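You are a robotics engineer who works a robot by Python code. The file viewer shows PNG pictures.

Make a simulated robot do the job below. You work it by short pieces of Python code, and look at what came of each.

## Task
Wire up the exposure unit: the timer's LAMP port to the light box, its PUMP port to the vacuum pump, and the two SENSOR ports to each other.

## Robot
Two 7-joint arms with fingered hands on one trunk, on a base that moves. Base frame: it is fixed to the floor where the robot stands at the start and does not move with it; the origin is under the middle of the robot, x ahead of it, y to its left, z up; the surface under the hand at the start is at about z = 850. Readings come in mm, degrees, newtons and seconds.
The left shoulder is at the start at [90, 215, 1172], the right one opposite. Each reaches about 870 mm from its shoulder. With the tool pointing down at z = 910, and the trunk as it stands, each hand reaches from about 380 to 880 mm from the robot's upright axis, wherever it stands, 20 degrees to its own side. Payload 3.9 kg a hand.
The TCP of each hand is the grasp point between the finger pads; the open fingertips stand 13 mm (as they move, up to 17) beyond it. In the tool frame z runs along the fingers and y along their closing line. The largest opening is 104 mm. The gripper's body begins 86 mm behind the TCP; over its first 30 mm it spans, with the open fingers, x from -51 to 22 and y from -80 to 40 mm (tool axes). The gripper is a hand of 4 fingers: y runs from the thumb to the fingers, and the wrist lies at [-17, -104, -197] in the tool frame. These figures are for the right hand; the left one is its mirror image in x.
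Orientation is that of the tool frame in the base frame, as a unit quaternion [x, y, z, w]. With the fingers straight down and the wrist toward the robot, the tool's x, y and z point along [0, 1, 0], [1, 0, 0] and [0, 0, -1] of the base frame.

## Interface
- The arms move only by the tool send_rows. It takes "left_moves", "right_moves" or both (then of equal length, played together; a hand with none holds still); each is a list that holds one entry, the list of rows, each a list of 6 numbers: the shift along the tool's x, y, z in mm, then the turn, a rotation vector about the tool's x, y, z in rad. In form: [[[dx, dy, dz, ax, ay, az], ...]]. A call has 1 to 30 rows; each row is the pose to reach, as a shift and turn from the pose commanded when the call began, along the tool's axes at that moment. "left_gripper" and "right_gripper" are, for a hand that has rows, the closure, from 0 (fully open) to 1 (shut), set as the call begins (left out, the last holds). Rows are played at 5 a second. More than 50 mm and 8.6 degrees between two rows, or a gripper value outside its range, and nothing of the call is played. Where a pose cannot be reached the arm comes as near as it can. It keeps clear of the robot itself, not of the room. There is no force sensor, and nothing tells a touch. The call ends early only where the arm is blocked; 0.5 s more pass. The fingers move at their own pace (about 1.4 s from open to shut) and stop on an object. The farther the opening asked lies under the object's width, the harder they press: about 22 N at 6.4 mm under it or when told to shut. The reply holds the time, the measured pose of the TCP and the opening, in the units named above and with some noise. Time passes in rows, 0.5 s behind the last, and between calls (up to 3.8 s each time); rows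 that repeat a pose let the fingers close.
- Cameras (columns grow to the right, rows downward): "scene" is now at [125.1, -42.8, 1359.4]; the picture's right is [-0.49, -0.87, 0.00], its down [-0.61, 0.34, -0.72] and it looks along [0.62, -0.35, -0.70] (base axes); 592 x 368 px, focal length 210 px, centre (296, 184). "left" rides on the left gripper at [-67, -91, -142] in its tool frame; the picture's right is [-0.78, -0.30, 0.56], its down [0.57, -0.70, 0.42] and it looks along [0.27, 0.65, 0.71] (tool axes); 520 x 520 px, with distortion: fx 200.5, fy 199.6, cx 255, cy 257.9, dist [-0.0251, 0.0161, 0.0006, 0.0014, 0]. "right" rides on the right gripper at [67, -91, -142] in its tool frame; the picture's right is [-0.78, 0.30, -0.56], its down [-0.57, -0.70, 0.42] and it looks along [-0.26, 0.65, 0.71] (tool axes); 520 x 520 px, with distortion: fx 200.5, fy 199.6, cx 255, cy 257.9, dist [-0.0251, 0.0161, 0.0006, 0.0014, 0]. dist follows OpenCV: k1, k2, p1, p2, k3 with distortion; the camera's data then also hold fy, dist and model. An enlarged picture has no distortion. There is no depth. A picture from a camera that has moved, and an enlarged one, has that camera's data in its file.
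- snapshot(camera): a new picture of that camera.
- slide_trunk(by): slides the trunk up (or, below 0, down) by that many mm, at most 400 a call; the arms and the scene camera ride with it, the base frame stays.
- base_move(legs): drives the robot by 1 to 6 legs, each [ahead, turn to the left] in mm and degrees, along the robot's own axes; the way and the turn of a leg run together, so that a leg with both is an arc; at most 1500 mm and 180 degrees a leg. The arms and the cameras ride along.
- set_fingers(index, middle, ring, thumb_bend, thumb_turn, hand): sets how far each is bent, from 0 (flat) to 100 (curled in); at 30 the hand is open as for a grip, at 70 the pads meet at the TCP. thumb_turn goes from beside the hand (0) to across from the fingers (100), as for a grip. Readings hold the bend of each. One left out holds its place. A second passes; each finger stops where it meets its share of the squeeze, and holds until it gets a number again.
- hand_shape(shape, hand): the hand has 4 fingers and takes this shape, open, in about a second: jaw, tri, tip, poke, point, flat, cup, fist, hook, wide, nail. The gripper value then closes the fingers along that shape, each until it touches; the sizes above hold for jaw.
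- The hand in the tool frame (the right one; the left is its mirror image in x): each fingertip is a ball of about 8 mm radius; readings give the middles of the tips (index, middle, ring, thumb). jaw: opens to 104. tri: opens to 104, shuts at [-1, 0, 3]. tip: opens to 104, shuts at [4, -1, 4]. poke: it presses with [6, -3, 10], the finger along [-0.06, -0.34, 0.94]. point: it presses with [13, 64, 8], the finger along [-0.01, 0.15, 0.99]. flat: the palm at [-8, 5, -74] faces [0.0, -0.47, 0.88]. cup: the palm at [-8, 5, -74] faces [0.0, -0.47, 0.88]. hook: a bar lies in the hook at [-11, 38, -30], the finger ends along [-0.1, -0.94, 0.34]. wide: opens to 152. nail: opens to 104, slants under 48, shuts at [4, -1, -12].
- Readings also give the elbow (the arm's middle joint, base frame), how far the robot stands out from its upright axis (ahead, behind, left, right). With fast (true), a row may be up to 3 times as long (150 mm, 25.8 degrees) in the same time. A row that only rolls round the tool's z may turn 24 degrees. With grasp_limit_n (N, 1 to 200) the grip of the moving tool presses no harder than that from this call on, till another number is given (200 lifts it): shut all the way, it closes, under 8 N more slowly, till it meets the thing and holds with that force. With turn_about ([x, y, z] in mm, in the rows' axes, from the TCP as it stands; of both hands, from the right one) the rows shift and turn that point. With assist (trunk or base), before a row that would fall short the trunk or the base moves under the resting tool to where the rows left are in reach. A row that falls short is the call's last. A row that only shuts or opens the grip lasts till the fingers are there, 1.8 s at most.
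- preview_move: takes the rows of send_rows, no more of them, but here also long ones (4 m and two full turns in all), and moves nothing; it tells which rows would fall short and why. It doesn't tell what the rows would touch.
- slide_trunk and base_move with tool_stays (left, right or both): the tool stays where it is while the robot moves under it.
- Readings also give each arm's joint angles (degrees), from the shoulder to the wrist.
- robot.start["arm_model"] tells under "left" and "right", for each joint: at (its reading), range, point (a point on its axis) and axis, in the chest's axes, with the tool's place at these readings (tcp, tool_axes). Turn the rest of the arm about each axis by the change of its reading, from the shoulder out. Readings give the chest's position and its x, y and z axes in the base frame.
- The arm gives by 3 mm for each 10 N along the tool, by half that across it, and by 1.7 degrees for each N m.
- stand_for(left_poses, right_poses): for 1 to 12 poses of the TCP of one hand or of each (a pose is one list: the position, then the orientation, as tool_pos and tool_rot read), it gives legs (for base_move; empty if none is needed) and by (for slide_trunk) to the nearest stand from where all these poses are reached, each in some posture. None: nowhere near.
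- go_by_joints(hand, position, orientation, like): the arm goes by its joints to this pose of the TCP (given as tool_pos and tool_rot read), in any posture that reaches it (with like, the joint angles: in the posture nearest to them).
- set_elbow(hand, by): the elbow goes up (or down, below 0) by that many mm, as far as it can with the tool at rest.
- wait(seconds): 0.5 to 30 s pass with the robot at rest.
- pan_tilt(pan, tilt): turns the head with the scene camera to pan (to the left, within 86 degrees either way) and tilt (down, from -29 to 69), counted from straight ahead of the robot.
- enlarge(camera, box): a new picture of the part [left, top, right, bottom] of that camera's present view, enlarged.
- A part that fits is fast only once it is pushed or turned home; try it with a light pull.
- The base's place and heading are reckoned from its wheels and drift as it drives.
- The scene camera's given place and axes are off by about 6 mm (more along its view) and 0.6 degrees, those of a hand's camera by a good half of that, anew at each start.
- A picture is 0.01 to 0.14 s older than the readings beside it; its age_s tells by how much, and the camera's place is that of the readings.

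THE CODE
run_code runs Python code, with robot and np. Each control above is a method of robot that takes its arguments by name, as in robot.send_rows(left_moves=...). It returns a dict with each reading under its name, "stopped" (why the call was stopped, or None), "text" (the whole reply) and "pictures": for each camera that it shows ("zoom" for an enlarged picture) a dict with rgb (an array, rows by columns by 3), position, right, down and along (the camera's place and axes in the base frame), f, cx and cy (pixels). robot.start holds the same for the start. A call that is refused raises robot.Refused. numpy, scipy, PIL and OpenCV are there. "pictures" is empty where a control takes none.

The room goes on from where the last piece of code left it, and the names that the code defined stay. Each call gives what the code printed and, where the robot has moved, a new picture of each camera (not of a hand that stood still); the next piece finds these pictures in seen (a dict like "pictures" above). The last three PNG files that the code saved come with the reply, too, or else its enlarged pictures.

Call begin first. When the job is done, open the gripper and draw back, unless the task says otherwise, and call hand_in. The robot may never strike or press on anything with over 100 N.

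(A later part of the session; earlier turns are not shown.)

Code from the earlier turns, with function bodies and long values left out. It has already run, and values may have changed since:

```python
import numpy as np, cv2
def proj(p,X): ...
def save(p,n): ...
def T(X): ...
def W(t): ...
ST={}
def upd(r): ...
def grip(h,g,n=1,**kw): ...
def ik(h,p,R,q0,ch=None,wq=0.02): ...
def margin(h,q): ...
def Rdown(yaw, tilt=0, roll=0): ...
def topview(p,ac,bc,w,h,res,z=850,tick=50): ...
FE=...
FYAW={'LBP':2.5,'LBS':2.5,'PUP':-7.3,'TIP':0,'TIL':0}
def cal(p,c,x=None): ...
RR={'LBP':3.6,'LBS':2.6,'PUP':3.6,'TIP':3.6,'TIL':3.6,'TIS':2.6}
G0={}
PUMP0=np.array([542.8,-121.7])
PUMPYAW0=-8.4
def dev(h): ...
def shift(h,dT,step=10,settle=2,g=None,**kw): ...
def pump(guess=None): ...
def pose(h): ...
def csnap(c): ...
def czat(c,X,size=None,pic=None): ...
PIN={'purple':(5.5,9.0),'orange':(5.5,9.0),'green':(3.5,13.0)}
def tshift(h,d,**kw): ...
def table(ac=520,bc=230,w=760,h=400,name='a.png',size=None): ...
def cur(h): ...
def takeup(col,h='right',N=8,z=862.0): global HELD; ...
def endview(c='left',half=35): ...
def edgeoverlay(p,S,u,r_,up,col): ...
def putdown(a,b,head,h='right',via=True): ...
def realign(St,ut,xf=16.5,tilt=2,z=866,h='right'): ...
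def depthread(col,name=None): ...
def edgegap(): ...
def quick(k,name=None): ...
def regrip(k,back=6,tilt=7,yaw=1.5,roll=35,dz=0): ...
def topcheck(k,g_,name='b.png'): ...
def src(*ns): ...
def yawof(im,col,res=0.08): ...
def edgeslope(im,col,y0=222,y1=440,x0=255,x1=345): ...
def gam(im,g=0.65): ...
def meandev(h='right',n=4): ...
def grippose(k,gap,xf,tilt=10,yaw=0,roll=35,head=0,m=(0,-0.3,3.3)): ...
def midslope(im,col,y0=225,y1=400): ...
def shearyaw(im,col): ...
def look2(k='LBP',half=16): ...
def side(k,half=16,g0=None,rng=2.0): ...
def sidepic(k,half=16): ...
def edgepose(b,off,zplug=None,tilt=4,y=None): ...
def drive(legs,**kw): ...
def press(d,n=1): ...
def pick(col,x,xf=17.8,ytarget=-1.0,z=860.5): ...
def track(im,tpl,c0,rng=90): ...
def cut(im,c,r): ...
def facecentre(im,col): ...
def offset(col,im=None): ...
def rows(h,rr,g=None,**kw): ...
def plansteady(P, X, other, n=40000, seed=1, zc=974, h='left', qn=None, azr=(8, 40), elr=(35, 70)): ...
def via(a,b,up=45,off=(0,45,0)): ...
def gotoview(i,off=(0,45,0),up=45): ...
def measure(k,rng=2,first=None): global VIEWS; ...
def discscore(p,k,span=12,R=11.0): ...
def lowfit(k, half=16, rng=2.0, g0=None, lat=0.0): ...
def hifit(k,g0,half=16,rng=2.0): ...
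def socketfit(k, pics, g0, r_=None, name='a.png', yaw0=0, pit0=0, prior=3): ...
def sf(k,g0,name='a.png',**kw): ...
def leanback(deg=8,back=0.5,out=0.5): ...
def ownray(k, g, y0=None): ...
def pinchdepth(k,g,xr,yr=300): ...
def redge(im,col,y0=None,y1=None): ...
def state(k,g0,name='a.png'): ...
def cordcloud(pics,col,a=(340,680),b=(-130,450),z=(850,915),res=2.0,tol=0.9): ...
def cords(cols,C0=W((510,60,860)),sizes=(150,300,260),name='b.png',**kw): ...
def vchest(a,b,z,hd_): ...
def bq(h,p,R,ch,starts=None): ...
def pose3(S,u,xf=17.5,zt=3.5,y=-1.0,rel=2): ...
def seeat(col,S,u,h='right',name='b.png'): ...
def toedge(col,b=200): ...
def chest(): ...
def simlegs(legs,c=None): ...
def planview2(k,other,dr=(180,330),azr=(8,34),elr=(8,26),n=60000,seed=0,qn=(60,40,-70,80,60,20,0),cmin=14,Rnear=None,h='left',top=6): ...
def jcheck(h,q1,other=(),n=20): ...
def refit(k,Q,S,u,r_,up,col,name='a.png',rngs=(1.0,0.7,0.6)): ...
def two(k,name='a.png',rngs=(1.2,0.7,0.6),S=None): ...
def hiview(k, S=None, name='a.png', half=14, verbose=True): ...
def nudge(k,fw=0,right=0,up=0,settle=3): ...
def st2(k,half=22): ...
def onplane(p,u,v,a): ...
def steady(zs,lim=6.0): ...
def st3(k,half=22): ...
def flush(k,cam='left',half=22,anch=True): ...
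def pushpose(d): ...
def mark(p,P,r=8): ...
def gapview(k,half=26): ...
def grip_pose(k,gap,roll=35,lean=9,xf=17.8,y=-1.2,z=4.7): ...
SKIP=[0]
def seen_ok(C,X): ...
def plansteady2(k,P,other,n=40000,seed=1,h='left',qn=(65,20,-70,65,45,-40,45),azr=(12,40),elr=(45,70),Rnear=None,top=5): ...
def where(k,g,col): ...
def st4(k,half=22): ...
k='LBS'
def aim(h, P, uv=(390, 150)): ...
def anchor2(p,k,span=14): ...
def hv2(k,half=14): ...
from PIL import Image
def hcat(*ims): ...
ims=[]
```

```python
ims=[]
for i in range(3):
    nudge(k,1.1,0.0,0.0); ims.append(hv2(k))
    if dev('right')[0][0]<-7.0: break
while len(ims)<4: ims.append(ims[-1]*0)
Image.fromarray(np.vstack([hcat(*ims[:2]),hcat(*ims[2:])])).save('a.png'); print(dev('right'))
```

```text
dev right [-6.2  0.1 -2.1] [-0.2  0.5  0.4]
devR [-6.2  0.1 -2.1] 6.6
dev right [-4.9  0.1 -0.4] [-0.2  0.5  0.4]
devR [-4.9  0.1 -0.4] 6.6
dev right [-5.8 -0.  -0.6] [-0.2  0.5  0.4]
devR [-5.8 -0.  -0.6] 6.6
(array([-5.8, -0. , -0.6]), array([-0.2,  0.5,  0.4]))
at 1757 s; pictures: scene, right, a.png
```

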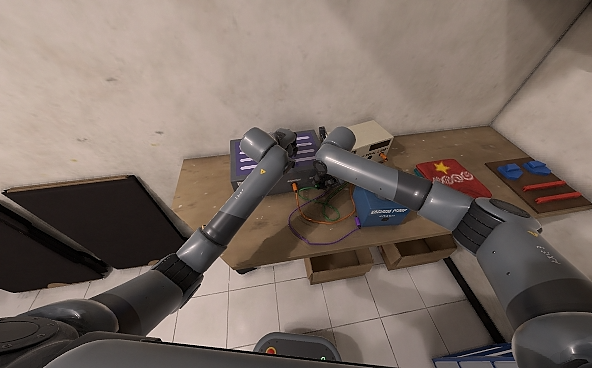

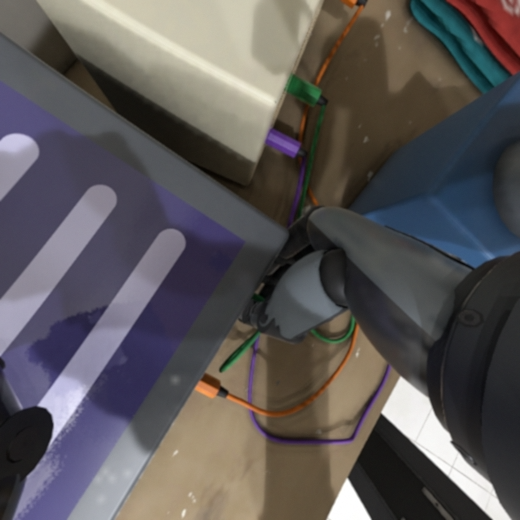

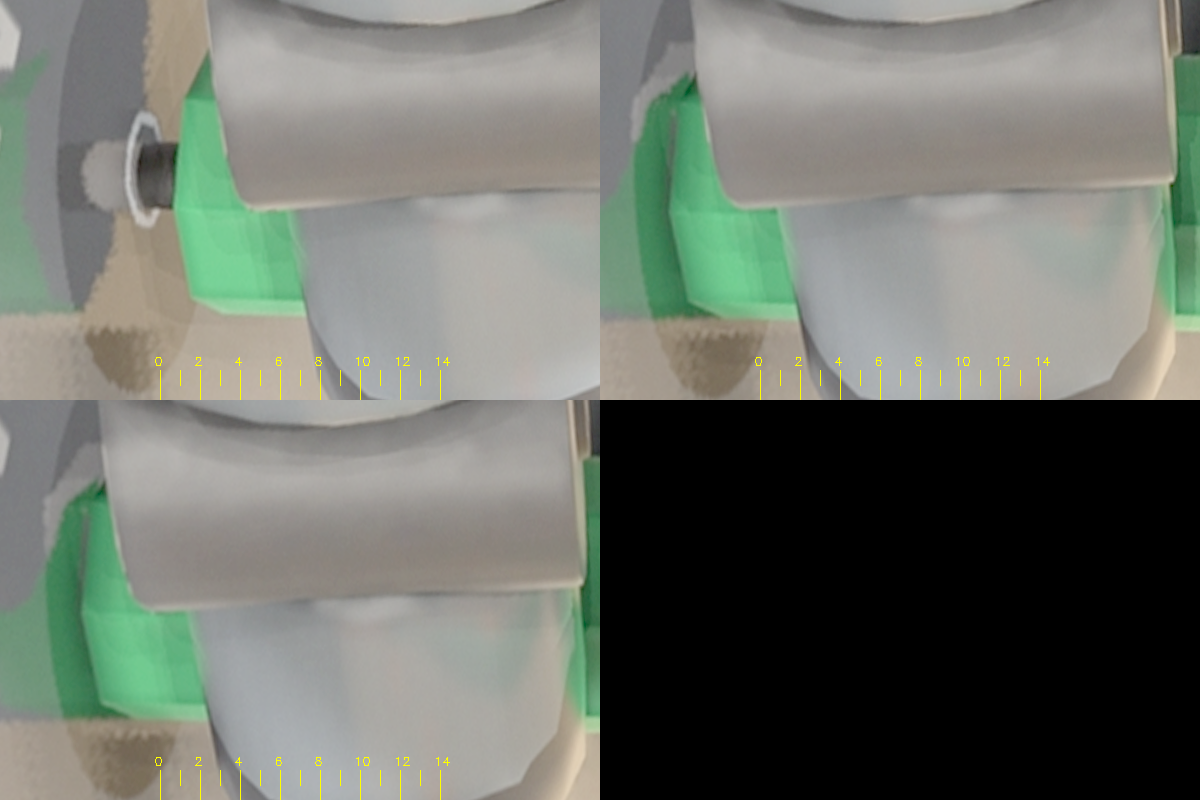

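```python
ims=[]
nudge(k,-3); nudge(k,-2.5); ims.append(hv2(k))
nudge(k,-1.5); ims.append(hv2(k))
Image.fromarray(hcat(*ims)).save('a.png'); print(dev('right'))
```

```text
devR [-0.9 -0.6  0.3] 6.7
devR [ 0.6 -0.5  0.4] 6.7
(array([ 0.6, -0.5,  0.4]), array([0.1, 0.2, 0.4]))
at 1760 s; pictures: scene, a.png
```

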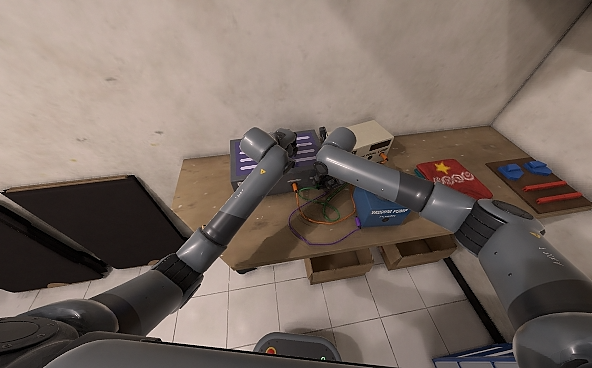

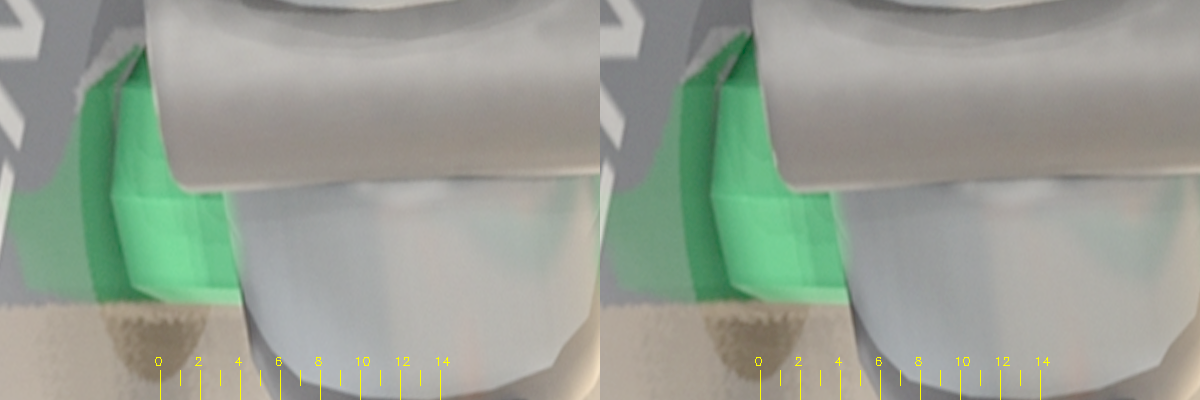

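```python
nudge(k,0.6)
rows('right',[[0]*6]*2,None,grasp_limit_n=3); grip('right',0.78,n=4)
tshift('right',(-3,0,-3),step=2); 
a=flush(k,anch=False)
tshift('right',(-8,0,-35),step=8)
b=flush(k,anch=False); c=flush('LBP',anch=False)
Image.fromarray(np.vstack([hcat(a,b),hcat(c,c*0)])).save('a.png'); print(dev('right'))
```

```text
LBS ray.n 0.31
LBS ray.n 0.31
LBP ray.n 0.35
(array([-0.6,  2.7, -2. ]), array([-0.1,  0.1,  0.3]))
at 1767 s; pictures: scene, right, a.png
```

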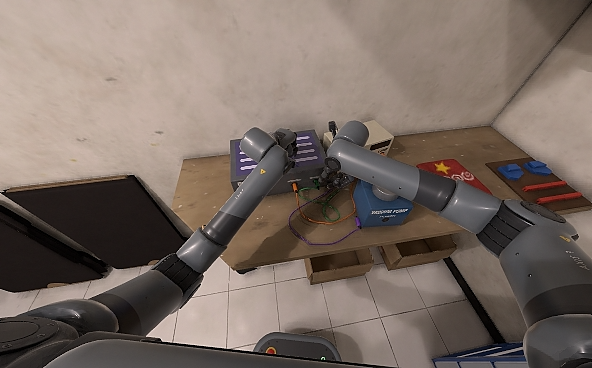

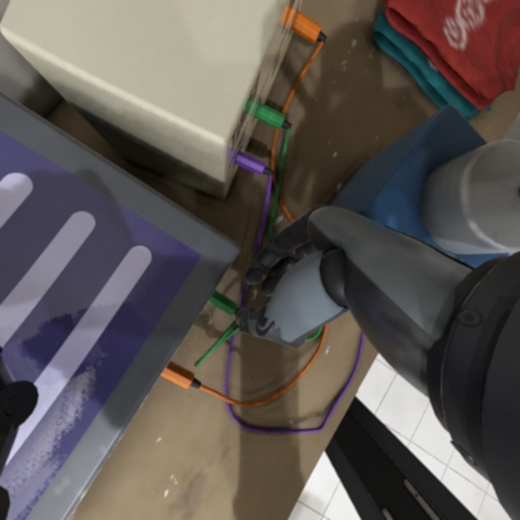

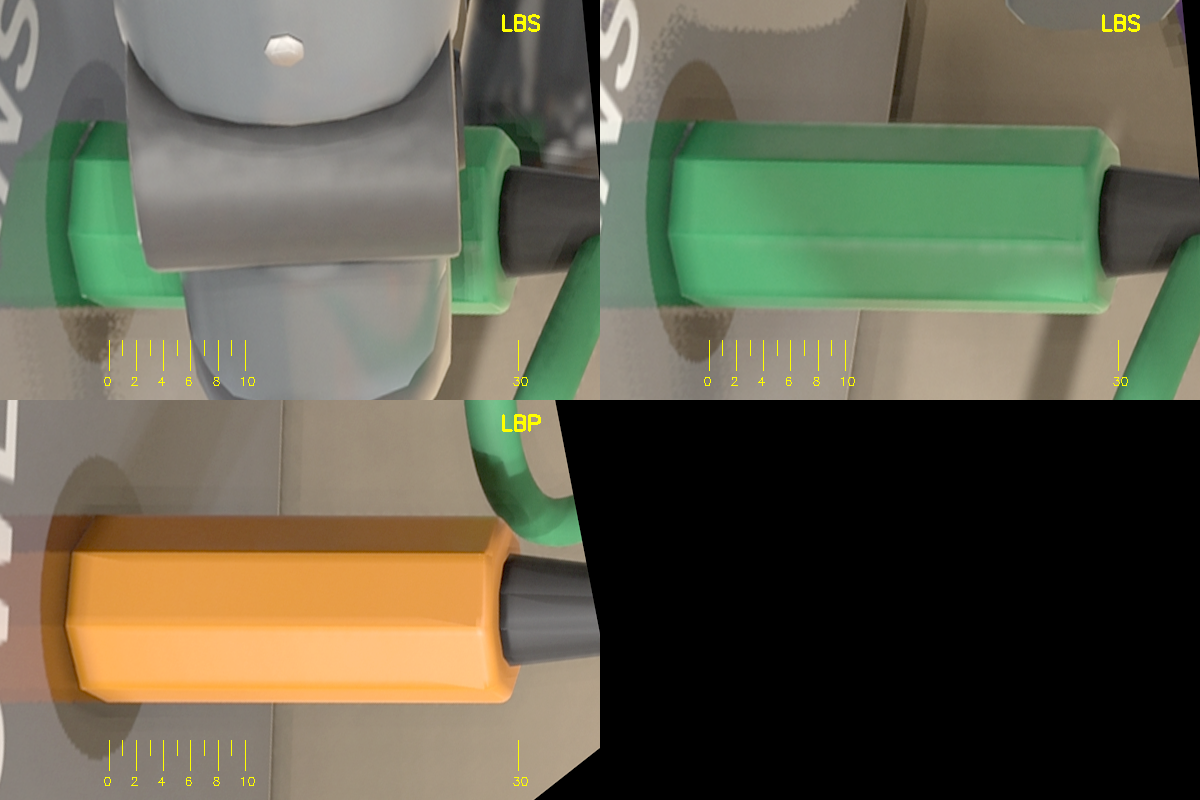

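```python
upd(robot.wait(seconds=1.0)); print(dev('right'),dev('left'),T(pose('right')[0]))
s=csnap('left'); z=czat('left',pose('right')[0],110)
z2=czat('scene',pose('right')[0],130)
Image.fromarray(hcat(s['rgb'],gam(z['rgb']) if False else z['rgb'])).save('a.png'); Image.fromarray(z2['rgb']).save('b.png')
```

```text
(array([-0.4,  2.9, -2. ]), array([-0.1,  0.2,  0.3])) (array([ 0.3, -1. , -0.5]), array([-0. ,  0.1,  0.2])) [559.9  44.1 927. ]
at 1768 s; pictures: scene, a.png, b.png
```

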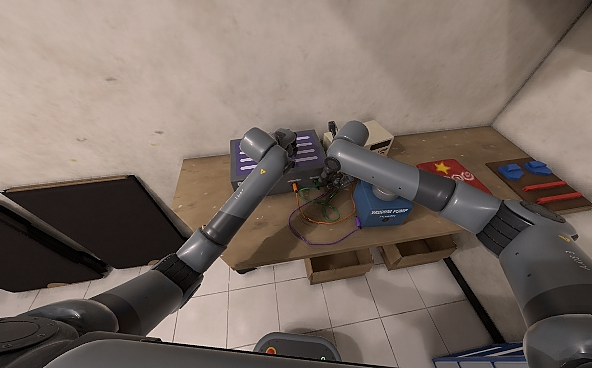

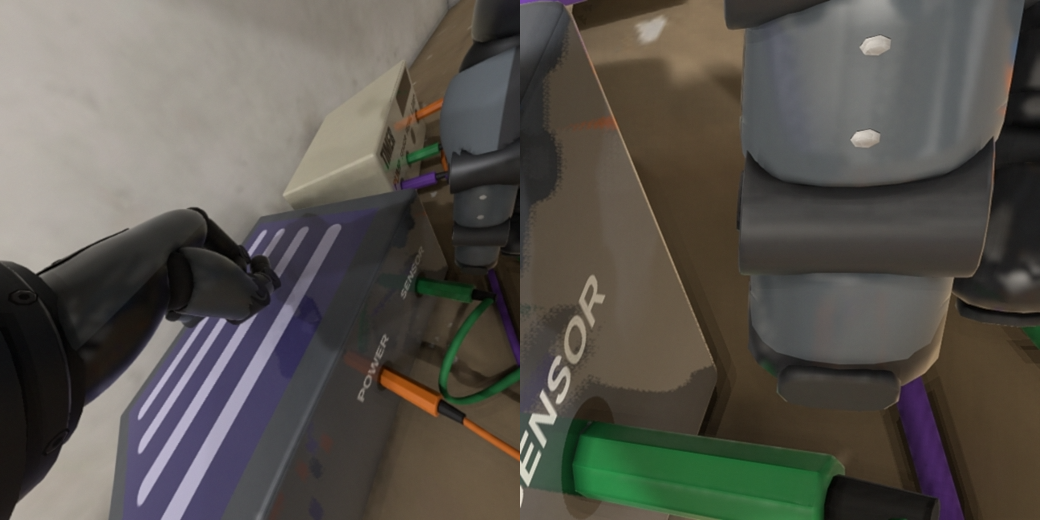

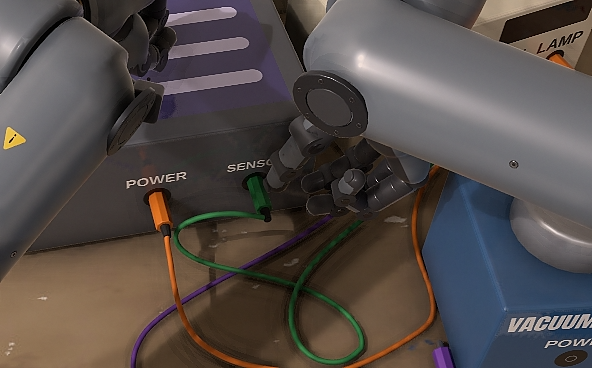

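```python
shift('right',(-15,0,60),step=15); print(dev('right'))
shift('right',(-30,0,60),step=20); print(dev('right'))
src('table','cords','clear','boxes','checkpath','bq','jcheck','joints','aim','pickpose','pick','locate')
```

```text
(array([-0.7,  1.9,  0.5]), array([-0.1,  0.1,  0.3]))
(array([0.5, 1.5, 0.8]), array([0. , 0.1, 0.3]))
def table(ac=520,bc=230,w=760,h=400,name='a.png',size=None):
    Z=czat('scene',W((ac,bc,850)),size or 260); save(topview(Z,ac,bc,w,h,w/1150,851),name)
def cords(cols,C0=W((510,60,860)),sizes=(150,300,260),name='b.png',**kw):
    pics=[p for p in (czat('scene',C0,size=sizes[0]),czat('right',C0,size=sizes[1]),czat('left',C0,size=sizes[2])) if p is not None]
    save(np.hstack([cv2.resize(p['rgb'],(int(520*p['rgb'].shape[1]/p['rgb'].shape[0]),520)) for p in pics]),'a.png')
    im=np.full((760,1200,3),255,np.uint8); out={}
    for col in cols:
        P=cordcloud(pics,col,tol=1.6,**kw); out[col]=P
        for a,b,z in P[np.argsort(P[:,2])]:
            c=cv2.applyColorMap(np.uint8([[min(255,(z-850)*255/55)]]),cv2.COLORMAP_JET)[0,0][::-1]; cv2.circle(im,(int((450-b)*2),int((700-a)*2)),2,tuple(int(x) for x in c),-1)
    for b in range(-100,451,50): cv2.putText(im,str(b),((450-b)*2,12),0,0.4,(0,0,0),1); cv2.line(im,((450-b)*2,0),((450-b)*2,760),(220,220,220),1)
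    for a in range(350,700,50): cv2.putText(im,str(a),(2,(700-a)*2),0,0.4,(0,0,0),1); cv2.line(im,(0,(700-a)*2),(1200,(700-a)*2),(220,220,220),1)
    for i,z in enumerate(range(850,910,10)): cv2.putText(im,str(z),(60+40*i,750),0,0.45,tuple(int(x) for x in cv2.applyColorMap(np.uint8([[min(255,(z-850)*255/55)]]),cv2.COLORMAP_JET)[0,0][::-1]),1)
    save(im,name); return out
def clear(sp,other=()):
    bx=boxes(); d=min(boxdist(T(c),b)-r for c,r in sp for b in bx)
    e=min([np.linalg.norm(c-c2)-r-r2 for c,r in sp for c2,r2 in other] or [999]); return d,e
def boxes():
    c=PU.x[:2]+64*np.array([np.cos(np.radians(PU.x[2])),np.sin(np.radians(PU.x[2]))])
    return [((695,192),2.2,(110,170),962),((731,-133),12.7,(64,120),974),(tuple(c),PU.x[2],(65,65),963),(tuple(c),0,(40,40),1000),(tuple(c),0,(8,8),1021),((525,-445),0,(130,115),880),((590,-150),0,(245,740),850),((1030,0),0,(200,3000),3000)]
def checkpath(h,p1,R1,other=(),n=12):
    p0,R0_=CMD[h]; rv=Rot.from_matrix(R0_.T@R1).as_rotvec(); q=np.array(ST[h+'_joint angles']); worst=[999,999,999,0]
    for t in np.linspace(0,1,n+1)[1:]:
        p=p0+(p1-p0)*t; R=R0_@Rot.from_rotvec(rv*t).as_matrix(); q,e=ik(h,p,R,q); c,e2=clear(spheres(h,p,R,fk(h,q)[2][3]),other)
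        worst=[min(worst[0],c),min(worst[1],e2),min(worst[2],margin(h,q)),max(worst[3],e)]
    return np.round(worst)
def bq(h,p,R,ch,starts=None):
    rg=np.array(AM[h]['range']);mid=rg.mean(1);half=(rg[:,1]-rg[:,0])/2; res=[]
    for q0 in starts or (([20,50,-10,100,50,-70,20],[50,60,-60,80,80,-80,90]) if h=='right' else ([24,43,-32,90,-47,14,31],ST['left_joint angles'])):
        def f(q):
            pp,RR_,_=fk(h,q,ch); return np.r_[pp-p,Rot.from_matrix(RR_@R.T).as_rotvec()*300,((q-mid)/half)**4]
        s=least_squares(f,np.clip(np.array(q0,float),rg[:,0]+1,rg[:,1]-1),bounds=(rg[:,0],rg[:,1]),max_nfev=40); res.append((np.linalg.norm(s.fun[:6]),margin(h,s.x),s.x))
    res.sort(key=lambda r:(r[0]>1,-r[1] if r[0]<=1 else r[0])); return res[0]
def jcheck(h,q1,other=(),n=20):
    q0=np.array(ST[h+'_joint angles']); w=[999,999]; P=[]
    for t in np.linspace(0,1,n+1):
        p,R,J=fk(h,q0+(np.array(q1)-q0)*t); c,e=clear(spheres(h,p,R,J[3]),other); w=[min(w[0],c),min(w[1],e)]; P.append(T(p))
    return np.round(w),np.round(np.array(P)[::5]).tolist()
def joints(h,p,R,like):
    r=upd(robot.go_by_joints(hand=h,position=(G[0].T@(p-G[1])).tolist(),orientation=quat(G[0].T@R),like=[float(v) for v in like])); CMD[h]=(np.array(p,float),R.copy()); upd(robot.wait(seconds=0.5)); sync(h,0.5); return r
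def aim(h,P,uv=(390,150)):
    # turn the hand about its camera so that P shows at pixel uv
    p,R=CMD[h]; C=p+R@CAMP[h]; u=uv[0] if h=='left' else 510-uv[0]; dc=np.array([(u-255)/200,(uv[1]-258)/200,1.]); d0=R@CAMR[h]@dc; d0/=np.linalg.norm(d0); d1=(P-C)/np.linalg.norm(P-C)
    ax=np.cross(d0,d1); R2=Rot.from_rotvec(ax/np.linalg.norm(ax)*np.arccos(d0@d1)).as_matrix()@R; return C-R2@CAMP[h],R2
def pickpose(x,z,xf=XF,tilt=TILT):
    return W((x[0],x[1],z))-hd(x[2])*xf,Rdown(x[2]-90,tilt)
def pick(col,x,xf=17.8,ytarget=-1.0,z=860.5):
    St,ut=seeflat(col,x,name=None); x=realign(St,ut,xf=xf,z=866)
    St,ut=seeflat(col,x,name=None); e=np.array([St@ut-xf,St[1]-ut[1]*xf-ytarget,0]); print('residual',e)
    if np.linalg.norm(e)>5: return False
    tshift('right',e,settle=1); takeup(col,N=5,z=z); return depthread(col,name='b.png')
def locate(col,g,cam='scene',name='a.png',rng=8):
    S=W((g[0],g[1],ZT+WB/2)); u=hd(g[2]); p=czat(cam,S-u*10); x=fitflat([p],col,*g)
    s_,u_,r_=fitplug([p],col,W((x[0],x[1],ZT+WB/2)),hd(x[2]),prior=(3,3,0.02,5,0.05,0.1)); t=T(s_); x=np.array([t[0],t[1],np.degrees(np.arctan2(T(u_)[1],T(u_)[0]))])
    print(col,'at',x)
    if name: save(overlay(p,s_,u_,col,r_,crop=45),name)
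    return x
at 1771 s; pictures: scene, right
```

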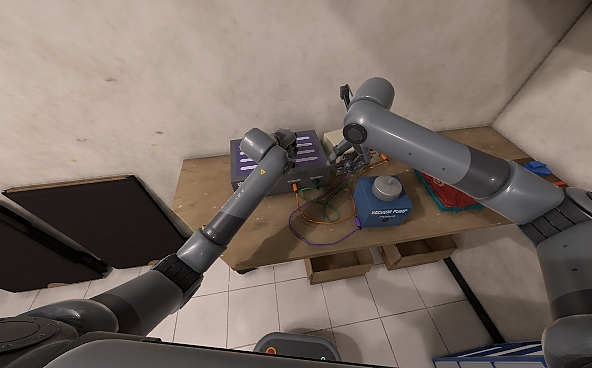

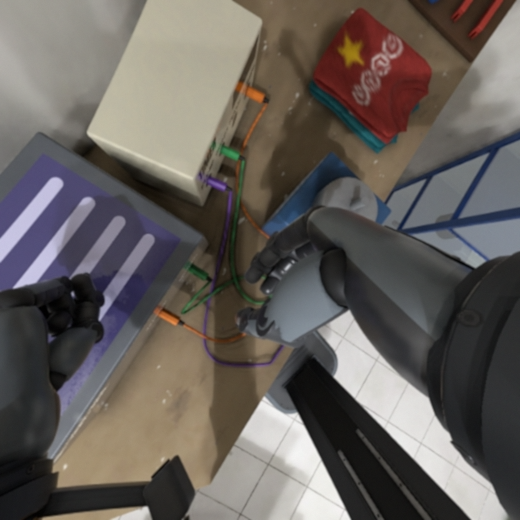

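```python
shift('left',(-10,30,70),step=20)
table(500,10,500,340,'c.png',size=190)
pump()
print(T(pose('right')[0]),T(pose('left')[0]))
Z=czat('scene',W((480,0,870)),150); save(cv2.resize(Z['rgb'],None,fx=2,fy=2,interpolation=cv2.INTER_CUBIC),'b.png')
```

```text
pump face [ 397.5 -109.3   -6.4] 0.98 centre [ 461.1 -116.4] moved [-81.7   5.3]
[ 515.5   43.  1049.7] [ 656.2  181.7 1049.9]
at 1772 s; pictures: scene, left, c.png, b.png
```

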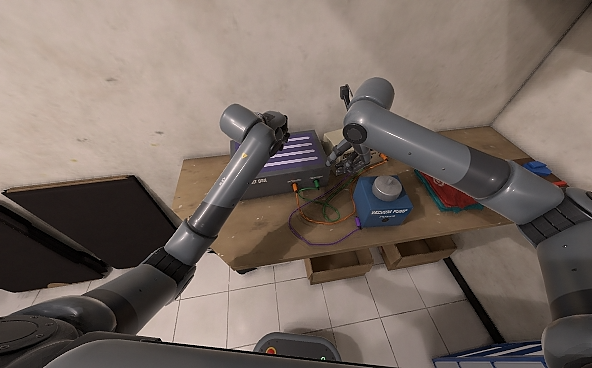

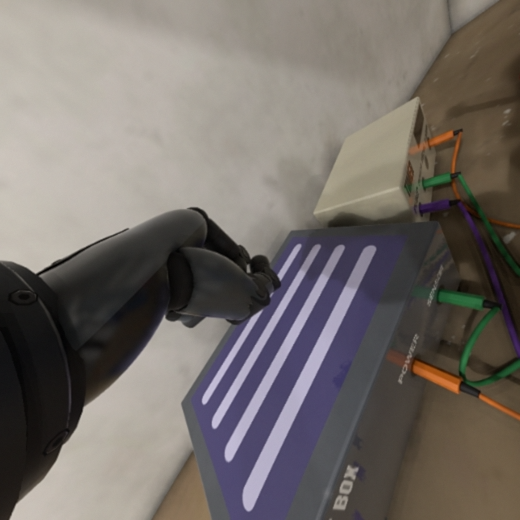

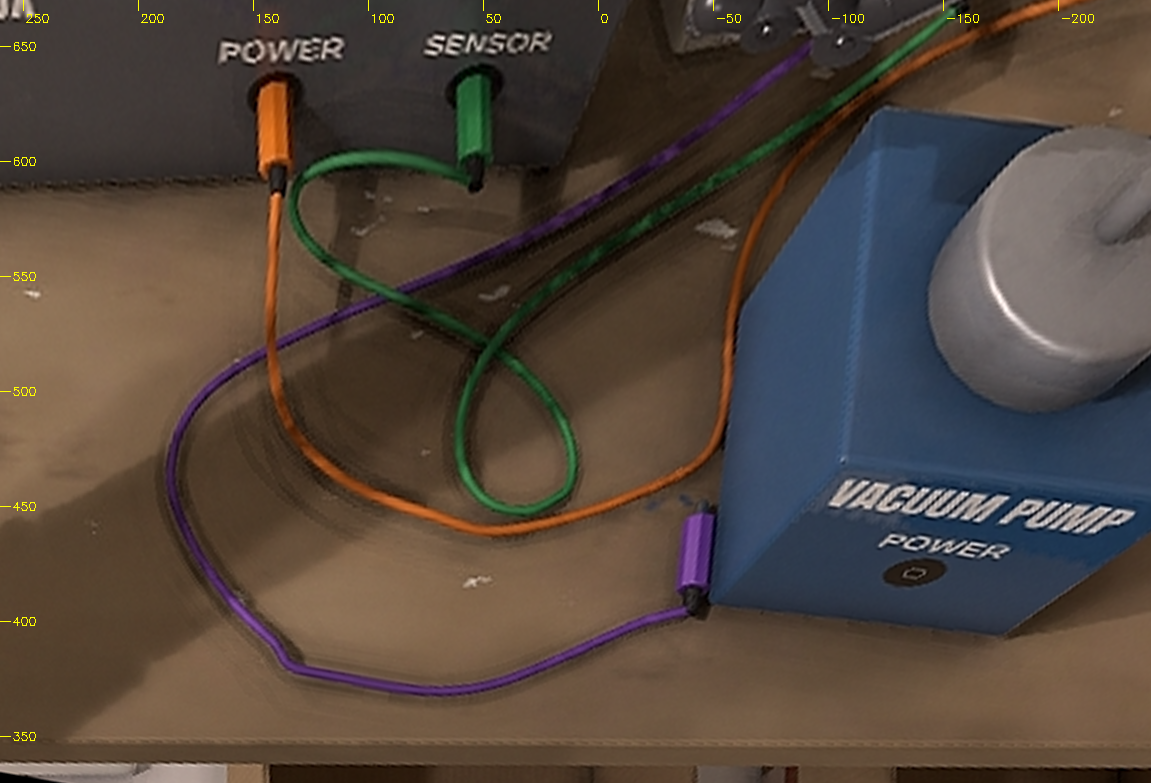

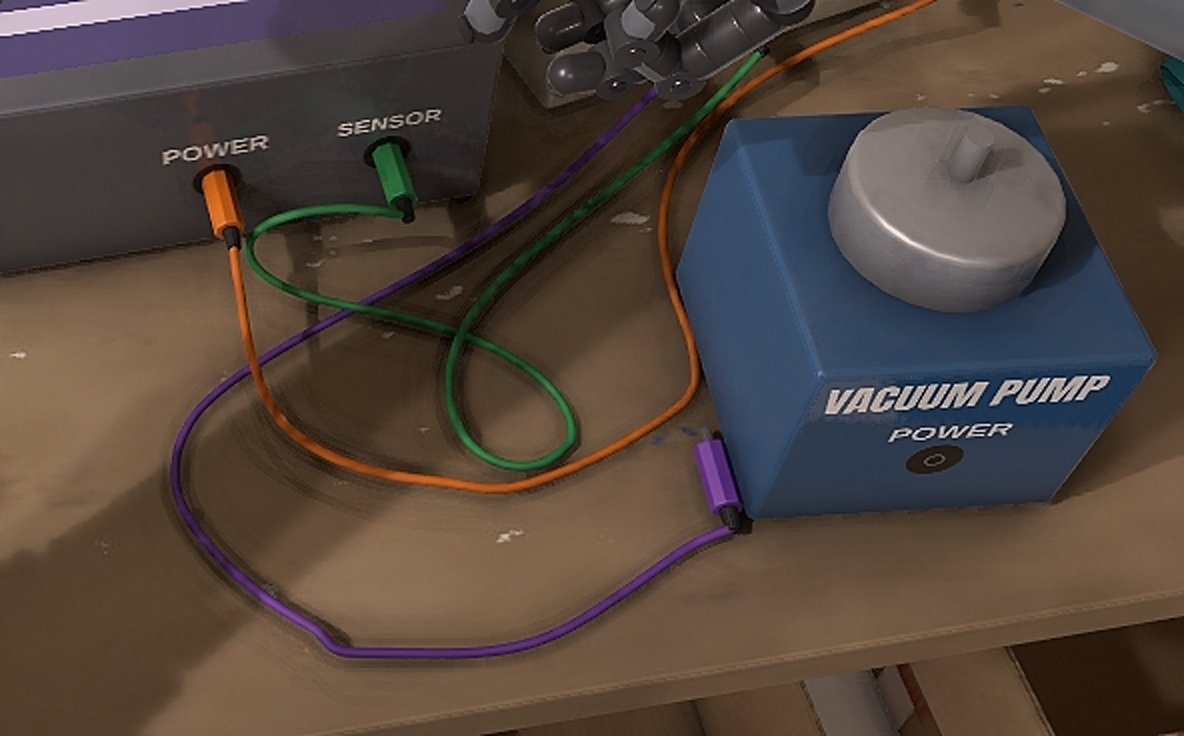

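```python
P=W((575,-100,855))
zs=[czat('left',P,200),czat('right',P,200)]
print([z is None for z in zs])
ims=[topview(z,590,-100,320,200,0.4,851) for z in zs if z is not None]
save(np.vstack(ims),'a.png')
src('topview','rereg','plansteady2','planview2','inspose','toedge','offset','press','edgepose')
```

```text
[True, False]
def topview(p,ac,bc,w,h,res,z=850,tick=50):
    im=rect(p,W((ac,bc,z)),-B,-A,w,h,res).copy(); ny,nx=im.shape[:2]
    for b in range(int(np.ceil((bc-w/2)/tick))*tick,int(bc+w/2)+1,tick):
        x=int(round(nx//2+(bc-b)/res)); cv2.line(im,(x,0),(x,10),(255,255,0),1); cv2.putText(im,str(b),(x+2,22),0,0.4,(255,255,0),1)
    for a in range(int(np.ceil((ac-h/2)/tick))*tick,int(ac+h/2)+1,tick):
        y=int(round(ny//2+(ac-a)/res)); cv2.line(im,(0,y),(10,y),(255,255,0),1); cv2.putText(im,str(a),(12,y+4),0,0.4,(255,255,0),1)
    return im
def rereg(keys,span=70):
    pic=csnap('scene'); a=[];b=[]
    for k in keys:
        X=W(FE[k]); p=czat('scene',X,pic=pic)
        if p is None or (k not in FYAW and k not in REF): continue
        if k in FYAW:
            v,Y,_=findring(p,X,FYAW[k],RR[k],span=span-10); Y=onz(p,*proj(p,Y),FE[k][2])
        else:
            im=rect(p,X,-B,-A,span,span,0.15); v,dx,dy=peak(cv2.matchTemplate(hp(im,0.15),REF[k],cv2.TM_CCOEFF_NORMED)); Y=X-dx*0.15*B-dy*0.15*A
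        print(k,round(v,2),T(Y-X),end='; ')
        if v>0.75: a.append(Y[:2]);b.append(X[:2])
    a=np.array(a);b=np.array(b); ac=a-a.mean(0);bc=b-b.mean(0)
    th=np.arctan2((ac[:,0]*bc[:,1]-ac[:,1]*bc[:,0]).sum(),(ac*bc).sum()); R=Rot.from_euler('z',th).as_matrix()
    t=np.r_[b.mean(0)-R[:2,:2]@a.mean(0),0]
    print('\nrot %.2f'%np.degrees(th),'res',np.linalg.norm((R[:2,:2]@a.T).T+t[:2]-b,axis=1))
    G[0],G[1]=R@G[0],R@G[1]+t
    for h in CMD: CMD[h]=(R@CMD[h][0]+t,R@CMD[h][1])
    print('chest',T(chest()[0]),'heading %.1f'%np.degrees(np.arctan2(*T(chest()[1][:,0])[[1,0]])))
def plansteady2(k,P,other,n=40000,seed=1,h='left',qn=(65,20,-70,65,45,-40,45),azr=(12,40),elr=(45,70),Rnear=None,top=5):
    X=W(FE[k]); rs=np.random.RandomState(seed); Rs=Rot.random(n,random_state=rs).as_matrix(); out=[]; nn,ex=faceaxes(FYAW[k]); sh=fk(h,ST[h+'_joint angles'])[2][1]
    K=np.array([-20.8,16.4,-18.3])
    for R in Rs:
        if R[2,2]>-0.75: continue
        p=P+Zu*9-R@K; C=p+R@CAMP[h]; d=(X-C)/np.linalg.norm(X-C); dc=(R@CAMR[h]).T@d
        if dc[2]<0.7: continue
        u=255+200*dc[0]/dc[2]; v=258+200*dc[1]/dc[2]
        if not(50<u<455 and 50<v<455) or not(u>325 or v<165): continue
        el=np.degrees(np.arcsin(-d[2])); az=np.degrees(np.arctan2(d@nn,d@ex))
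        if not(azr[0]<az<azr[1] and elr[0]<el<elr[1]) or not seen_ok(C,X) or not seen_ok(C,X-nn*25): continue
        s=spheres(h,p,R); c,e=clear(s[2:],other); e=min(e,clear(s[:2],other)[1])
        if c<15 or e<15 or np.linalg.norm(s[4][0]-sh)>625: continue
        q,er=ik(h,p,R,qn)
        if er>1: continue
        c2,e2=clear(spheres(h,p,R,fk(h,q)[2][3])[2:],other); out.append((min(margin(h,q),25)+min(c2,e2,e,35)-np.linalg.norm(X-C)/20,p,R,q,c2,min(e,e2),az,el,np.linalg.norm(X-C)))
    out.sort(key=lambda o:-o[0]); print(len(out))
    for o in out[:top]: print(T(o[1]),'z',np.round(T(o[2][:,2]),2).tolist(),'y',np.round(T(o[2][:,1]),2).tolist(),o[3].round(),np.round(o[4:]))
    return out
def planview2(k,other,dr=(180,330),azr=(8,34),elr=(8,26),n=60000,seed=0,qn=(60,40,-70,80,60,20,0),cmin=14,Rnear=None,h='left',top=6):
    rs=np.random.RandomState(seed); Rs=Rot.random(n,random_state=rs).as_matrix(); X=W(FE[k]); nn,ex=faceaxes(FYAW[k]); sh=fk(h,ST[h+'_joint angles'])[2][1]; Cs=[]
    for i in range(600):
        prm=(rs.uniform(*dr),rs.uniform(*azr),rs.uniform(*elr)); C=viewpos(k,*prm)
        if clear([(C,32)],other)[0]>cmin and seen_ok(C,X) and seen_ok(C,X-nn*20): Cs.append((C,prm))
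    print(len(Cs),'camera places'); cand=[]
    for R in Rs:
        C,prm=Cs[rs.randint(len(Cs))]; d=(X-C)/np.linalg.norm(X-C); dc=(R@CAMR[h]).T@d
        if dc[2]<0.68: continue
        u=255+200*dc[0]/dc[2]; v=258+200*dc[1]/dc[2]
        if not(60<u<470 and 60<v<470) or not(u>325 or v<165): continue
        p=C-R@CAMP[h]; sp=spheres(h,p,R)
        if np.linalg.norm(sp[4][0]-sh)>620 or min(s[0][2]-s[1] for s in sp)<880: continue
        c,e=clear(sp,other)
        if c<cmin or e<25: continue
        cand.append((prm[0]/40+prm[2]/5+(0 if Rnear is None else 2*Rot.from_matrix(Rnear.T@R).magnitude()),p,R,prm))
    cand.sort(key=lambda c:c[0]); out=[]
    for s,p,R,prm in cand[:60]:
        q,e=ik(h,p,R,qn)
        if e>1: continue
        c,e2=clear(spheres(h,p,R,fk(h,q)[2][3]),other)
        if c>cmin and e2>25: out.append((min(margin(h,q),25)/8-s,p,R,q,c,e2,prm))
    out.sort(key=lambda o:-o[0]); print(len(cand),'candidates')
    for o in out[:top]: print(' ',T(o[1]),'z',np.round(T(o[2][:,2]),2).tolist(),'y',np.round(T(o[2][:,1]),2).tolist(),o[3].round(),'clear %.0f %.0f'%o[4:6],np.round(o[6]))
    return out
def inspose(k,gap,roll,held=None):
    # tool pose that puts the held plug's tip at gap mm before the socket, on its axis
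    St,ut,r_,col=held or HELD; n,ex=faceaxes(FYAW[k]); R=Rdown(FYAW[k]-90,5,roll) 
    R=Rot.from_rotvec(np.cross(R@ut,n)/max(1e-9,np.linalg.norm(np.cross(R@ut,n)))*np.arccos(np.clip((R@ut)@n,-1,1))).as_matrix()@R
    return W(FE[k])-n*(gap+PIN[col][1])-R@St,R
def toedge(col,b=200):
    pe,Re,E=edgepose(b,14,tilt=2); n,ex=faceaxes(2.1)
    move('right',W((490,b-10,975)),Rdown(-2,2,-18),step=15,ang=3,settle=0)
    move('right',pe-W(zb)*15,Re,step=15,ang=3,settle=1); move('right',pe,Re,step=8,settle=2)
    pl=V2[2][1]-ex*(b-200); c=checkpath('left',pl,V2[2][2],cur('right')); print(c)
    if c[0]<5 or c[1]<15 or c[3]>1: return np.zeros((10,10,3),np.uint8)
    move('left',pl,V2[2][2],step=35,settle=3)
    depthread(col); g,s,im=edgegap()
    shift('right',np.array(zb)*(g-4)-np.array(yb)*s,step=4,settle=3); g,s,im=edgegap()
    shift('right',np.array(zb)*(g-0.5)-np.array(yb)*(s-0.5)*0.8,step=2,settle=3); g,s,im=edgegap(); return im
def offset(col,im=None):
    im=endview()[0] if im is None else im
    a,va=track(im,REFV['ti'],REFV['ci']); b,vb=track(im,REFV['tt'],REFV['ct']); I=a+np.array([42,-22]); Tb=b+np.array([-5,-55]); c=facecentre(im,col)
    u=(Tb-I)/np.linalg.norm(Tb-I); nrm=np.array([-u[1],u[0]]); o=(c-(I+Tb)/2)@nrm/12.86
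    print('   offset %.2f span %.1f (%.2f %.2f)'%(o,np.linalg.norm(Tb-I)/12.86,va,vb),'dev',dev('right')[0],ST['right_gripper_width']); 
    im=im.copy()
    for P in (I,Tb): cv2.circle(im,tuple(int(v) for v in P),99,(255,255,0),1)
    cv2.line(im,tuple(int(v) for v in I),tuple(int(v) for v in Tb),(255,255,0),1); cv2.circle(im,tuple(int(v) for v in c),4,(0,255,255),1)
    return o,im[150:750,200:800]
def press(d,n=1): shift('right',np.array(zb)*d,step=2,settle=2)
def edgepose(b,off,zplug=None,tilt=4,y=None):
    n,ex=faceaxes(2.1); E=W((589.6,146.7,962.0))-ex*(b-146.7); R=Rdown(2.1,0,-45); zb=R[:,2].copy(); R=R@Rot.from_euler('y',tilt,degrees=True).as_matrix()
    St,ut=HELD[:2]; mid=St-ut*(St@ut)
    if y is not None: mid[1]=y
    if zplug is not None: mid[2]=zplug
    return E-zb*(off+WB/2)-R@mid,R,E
at 1772 s; pictures: a.png
```

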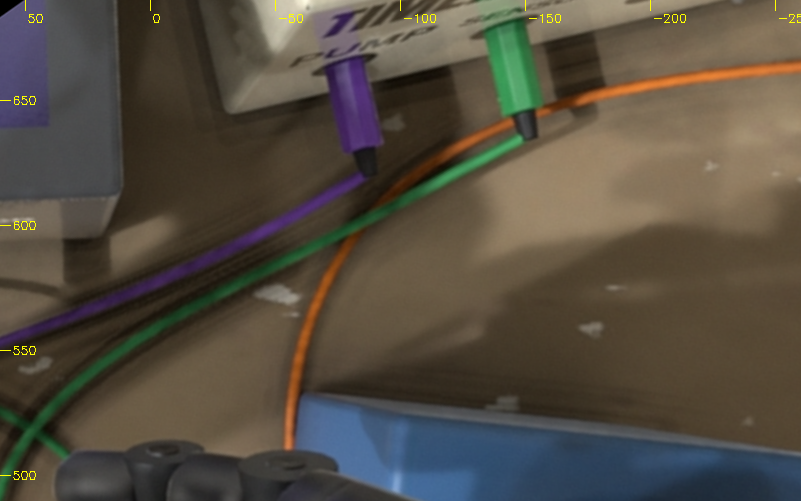

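```python
p0=dict(robot.start['pictures']['scene']); print({k_:(np.shape(v) if k_=='rgb' else v) for k_,v in p0.items()})
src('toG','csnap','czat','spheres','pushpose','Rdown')
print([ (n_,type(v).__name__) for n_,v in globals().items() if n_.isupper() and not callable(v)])
print(FE,FYAW,PIN,RR)
```

```text
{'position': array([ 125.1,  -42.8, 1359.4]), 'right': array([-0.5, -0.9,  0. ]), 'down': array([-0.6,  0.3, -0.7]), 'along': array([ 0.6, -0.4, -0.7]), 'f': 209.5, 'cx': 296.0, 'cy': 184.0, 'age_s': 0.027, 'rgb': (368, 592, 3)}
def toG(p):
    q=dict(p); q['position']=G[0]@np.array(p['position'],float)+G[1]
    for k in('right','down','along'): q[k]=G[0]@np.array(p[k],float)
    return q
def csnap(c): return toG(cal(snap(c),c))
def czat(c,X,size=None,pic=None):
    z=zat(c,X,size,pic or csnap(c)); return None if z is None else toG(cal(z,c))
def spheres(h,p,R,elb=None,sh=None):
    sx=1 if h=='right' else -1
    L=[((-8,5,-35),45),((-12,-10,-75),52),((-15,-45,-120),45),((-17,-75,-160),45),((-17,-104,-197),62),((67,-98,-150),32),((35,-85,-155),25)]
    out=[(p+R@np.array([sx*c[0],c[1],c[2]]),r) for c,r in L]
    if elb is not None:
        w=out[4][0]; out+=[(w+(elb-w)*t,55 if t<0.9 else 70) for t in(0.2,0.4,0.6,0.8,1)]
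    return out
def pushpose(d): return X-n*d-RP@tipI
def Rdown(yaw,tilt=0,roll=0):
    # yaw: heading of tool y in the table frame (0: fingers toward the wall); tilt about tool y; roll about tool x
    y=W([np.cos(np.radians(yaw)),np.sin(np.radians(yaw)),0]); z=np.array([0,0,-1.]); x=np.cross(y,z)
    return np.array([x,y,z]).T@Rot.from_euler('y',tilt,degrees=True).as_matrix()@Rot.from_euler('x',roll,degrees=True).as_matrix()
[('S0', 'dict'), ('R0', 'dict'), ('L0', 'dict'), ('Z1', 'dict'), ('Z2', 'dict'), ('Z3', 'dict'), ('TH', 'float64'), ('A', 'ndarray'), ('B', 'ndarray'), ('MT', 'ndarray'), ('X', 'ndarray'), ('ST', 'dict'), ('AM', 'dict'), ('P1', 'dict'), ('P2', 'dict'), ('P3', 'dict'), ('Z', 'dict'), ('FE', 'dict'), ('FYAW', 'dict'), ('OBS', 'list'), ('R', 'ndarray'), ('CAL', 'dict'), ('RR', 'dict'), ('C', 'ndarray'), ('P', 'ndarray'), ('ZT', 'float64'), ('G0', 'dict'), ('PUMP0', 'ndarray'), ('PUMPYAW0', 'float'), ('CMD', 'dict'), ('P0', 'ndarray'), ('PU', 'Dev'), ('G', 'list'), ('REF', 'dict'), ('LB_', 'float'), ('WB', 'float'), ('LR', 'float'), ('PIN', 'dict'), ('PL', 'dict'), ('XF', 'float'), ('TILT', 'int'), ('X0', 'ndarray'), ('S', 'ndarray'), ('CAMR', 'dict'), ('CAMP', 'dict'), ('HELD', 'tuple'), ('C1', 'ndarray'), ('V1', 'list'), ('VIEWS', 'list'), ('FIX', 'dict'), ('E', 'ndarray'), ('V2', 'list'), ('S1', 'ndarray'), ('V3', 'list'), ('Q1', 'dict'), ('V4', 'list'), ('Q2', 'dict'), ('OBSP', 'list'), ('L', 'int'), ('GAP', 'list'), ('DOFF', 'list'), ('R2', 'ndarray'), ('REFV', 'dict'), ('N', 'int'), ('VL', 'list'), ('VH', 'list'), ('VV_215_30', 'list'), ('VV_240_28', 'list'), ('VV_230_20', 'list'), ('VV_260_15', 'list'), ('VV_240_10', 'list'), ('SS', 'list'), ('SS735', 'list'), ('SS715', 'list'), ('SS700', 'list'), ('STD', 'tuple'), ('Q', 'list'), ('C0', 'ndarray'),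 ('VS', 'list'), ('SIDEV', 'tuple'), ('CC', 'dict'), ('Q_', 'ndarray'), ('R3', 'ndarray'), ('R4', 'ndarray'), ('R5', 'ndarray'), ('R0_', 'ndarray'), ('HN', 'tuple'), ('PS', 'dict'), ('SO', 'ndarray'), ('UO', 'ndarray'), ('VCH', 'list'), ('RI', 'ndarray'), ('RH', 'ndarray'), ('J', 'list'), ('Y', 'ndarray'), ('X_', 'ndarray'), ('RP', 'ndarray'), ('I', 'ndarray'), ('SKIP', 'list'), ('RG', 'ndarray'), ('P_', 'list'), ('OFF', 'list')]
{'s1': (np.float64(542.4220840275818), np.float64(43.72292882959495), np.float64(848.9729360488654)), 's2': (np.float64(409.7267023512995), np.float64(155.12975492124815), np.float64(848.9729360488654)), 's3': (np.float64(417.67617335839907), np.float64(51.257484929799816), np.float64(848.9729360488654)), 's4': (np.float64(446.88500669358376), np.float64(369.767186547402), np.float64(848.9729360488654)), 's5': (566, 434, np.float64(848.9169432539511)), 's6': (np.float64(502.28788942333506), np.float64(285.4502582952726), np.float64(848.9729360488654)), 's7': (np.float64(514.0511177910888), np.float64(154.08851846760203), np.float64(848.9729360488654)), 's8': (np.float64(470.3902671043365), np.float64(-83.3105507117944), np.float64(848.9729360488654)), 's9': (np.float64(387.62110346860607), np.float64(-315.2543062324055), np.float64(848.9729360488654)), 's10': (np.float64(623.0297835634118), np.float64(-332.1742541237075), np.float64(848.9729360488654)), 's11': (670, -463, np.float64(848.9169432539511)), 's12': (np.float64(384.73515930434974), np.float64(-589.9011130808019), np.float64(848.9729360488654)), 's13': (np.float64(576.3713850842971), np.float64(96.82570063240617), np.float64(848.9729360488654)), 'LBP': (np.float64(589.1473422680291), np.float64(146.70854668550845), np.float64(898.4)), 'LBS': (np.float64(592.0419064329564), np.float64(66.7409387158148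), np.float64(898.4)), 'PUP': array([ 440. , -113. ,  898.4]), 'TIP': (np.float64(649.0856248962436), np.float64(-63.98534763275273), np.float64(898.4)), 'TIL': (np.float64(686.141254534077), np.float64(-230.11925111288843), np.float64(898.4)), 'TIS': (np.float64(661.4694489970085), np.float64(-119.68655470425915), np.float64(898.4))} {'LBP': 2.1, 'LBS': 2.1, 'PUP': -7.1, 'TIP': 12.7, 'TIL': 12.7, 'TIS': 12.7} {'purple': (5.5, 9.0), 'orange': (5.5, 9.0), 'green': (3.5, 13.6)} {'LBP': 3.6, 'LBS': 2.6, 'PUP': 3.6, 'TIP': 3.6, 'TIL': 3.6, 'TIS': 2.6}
at 1772 s; pictures: none, as the robot has not moved
```

```python
print(PUMP0,PUMPYAW0,G0,SKIP)
p0c=cal(dict(robot.start['pictures']['scene']),'scene')
im=cv2.resize(p0c['rgb'],None,fx=3,fy=3,interpolation=cv2.INTER_CUBIC).copy()
def boxlines(im,p,c,yaw,hw,z0,z1,s=1,col=(255,255,0)):
    u=np.array([np.cos(np.radians(yaw)),np.sin(np.radians(yaw))]); v=np.array([-u[1],u[0]])
    cs=[c+u*sx*hw[0]+v*sy*hw[1] for sx,sy in((1,1),(1,-1),(-1,-1),(-1,1))]
    pt=lambda q,z: tuple(int(round((x+0.5)*s)) for x in proj(p,W((q[0],q[1],z))))
    for i in range(4):
        cv2.line(im,pt(cs[i],z1),pt(cs[(i+1)%4],z1),col,1); cv2.line(im,pt(cs[i],z0),pt(cs[(i+1)%4],z0),col,1); cv2.line(im,pt(cs[i],z0),pt(cs[i],z1),col,1)
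boxlines(im,p0c,PUMP0,PUMPYAW0,(64,64),852,963,3)
u,v=proj(p0c,W((PUMP0[0],PUMP0[1],920))); u=int(u*3);v=int(v*3)
save(cv2.resize(im[max(0,v-200):v+200,max(0,u-300):u+300],None,fx=2,fy=2),'a.png')
print(ST['right_joint angles'],ST['left_joint angles'],T(chest()[0]))
```

```text
[ 542.8 -121.7] -8.4 {'nipTop': array([ 542.7, -121.8, 1020.5]), 'nipBase': array([ 542.4, -121.9, 1000.6]), 'puTBL': array([614.7, -68. , 963.2]), 'puTBR': array([ 595.9, -193.7,  964.2]), 'puTFR': array([ 471.5, -175.1,  964.5]), 'puTFL': array([489.9, -49.9, 963.4]), 'puBFR': array([ 470.7, -175.4,  857.9]), 'tiTFL': array([645.7, -17.4, 973.7]), 'lbTFR': array([595.3,  18.7, 962.5]), 'lbS': array([591.2,  66.6, 900.1]), 'tiL': array([ 642.7, -219.6,  901.4])} [0]
[58.3, 50.4, -51.6, 112.5, 70.2, -97.0, 142.5] [28.0, 15.9, -20.8, 105.4, 11.1, -70.0, 14.3] [ -12.3  254.1 1260.2]
at 1772 s; pictures: a.png
```

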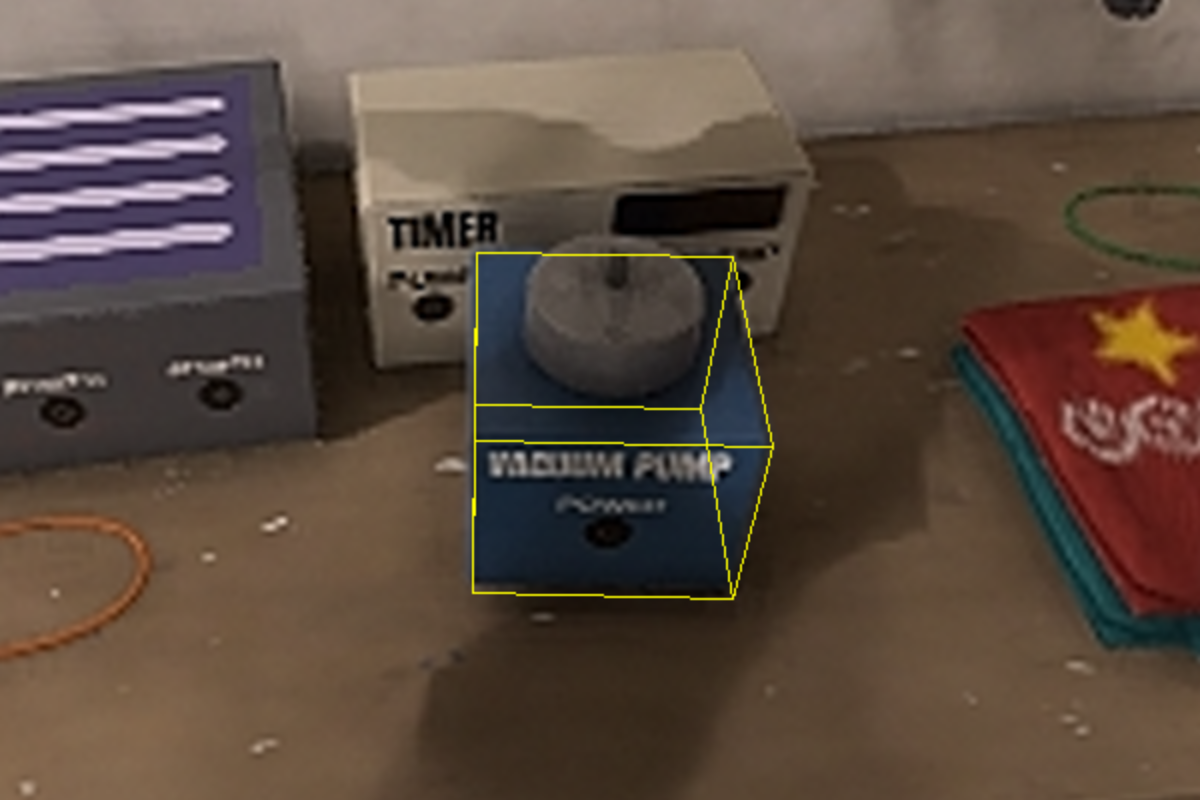

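```python
for roll in (0,10,-10,-20):
    Rp=Rdown(-8,0,roll); pp=W((340,-85,1000))
    e,m,q=bq('right',pp,Rp,chest(),starts=([20,50,-10,100,50,-70,20],[10,30,10,100,0,-30,0],[0,20,0,110,-20,0,-20],ST['right_joint angles']))
    pl=W((360,-88,850)); q2,e2=ik('right',pl,Rp,q); q3,e3=ik('right',W((410,-100,850)),Rp,q2)
    print(roll,'z',T(Rp[:,2]),e,m,q.round(),'low',margin('right',q2),e2,q2.round(),margin('right',q3),e3,jcheck('right',q,cur('left')))
```

```text
0 z [ 0.  0. -1.] 0.011727394690902003 0.4779384422492967 [ -7.   3.  -6. 144.   4. -99.   1.] low 19.586216068083303 0.004891701638472188 [-18.   2.  -9. 124.   2. -70.  -3.] 25.65690512972549 0.0017308543898358082 (array([22., 51.]), [[514.0, 43.0, 1048.0], [480.0, 106.0, 1039.0], [455.0, 101.0, 1045.0], [423.0, 29.0, 1036.0], [340.0, -85.0, 1000.0]])
10 z [-0.2  0.  -1. ] 0.019449473218339872 1.022284289301865 [ -1.  48. -11. 143.  36. -95.  36.] low 19.752636319565866 0.004597760645921906 [ -6.  43. -25. 124.  21. -72.  33.] 28.738579136672982 0.0019068967088478768 (array([ 5., 97.]), [[514.0, 43.0, 1048.0], [475.0, 41.0, 1028.0], [435.0, 17.0, 1014.0], [391.0, -27.0, 1004.0], [340.0, -85.0, 1000.0]])
-10 z [ 0.2 -0.  -1. ] 0.03166311739524491 2.842170943040401e-14 [-25. 133. -14. 144. -13. -33. 133.] low 19.157746706764016 0.014879798561846694 [  3.  77. -56. 125. -15. -41.  89.] 25.565838056099267 0.003190702085760903 (array([  1., 112.]), [[514.0, 43.0, 1048.0], [509.0, -139.0, 1039.0], [460.0, -242.0, 1072.0], [421.0, -210.0, 1079.0], [340.0, -85.0, 1000.0]])
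-20 z [ 0.3 -0.  -0.9] 0.016552516592382854 5.502215572050773e-09 [-38. 108.  -7. 144. -22. -41. 115.] low 23.911953025589895 0.009519670339656559 [-12.  68. -43. 120. -36. -36.  94.] 29.580345052300956 0.003308885441137094 (array([-22., 112.]), [[514.0, 43.0, 1048.0], [505.0, -106.0, 1015.0], [452.0, -205.0, 1021.0], [402.0, -196.0, 1032.0], [340.0, -85.0, 1000.0]])
at 1772 s; pictures: none, as the robot has not moved
```

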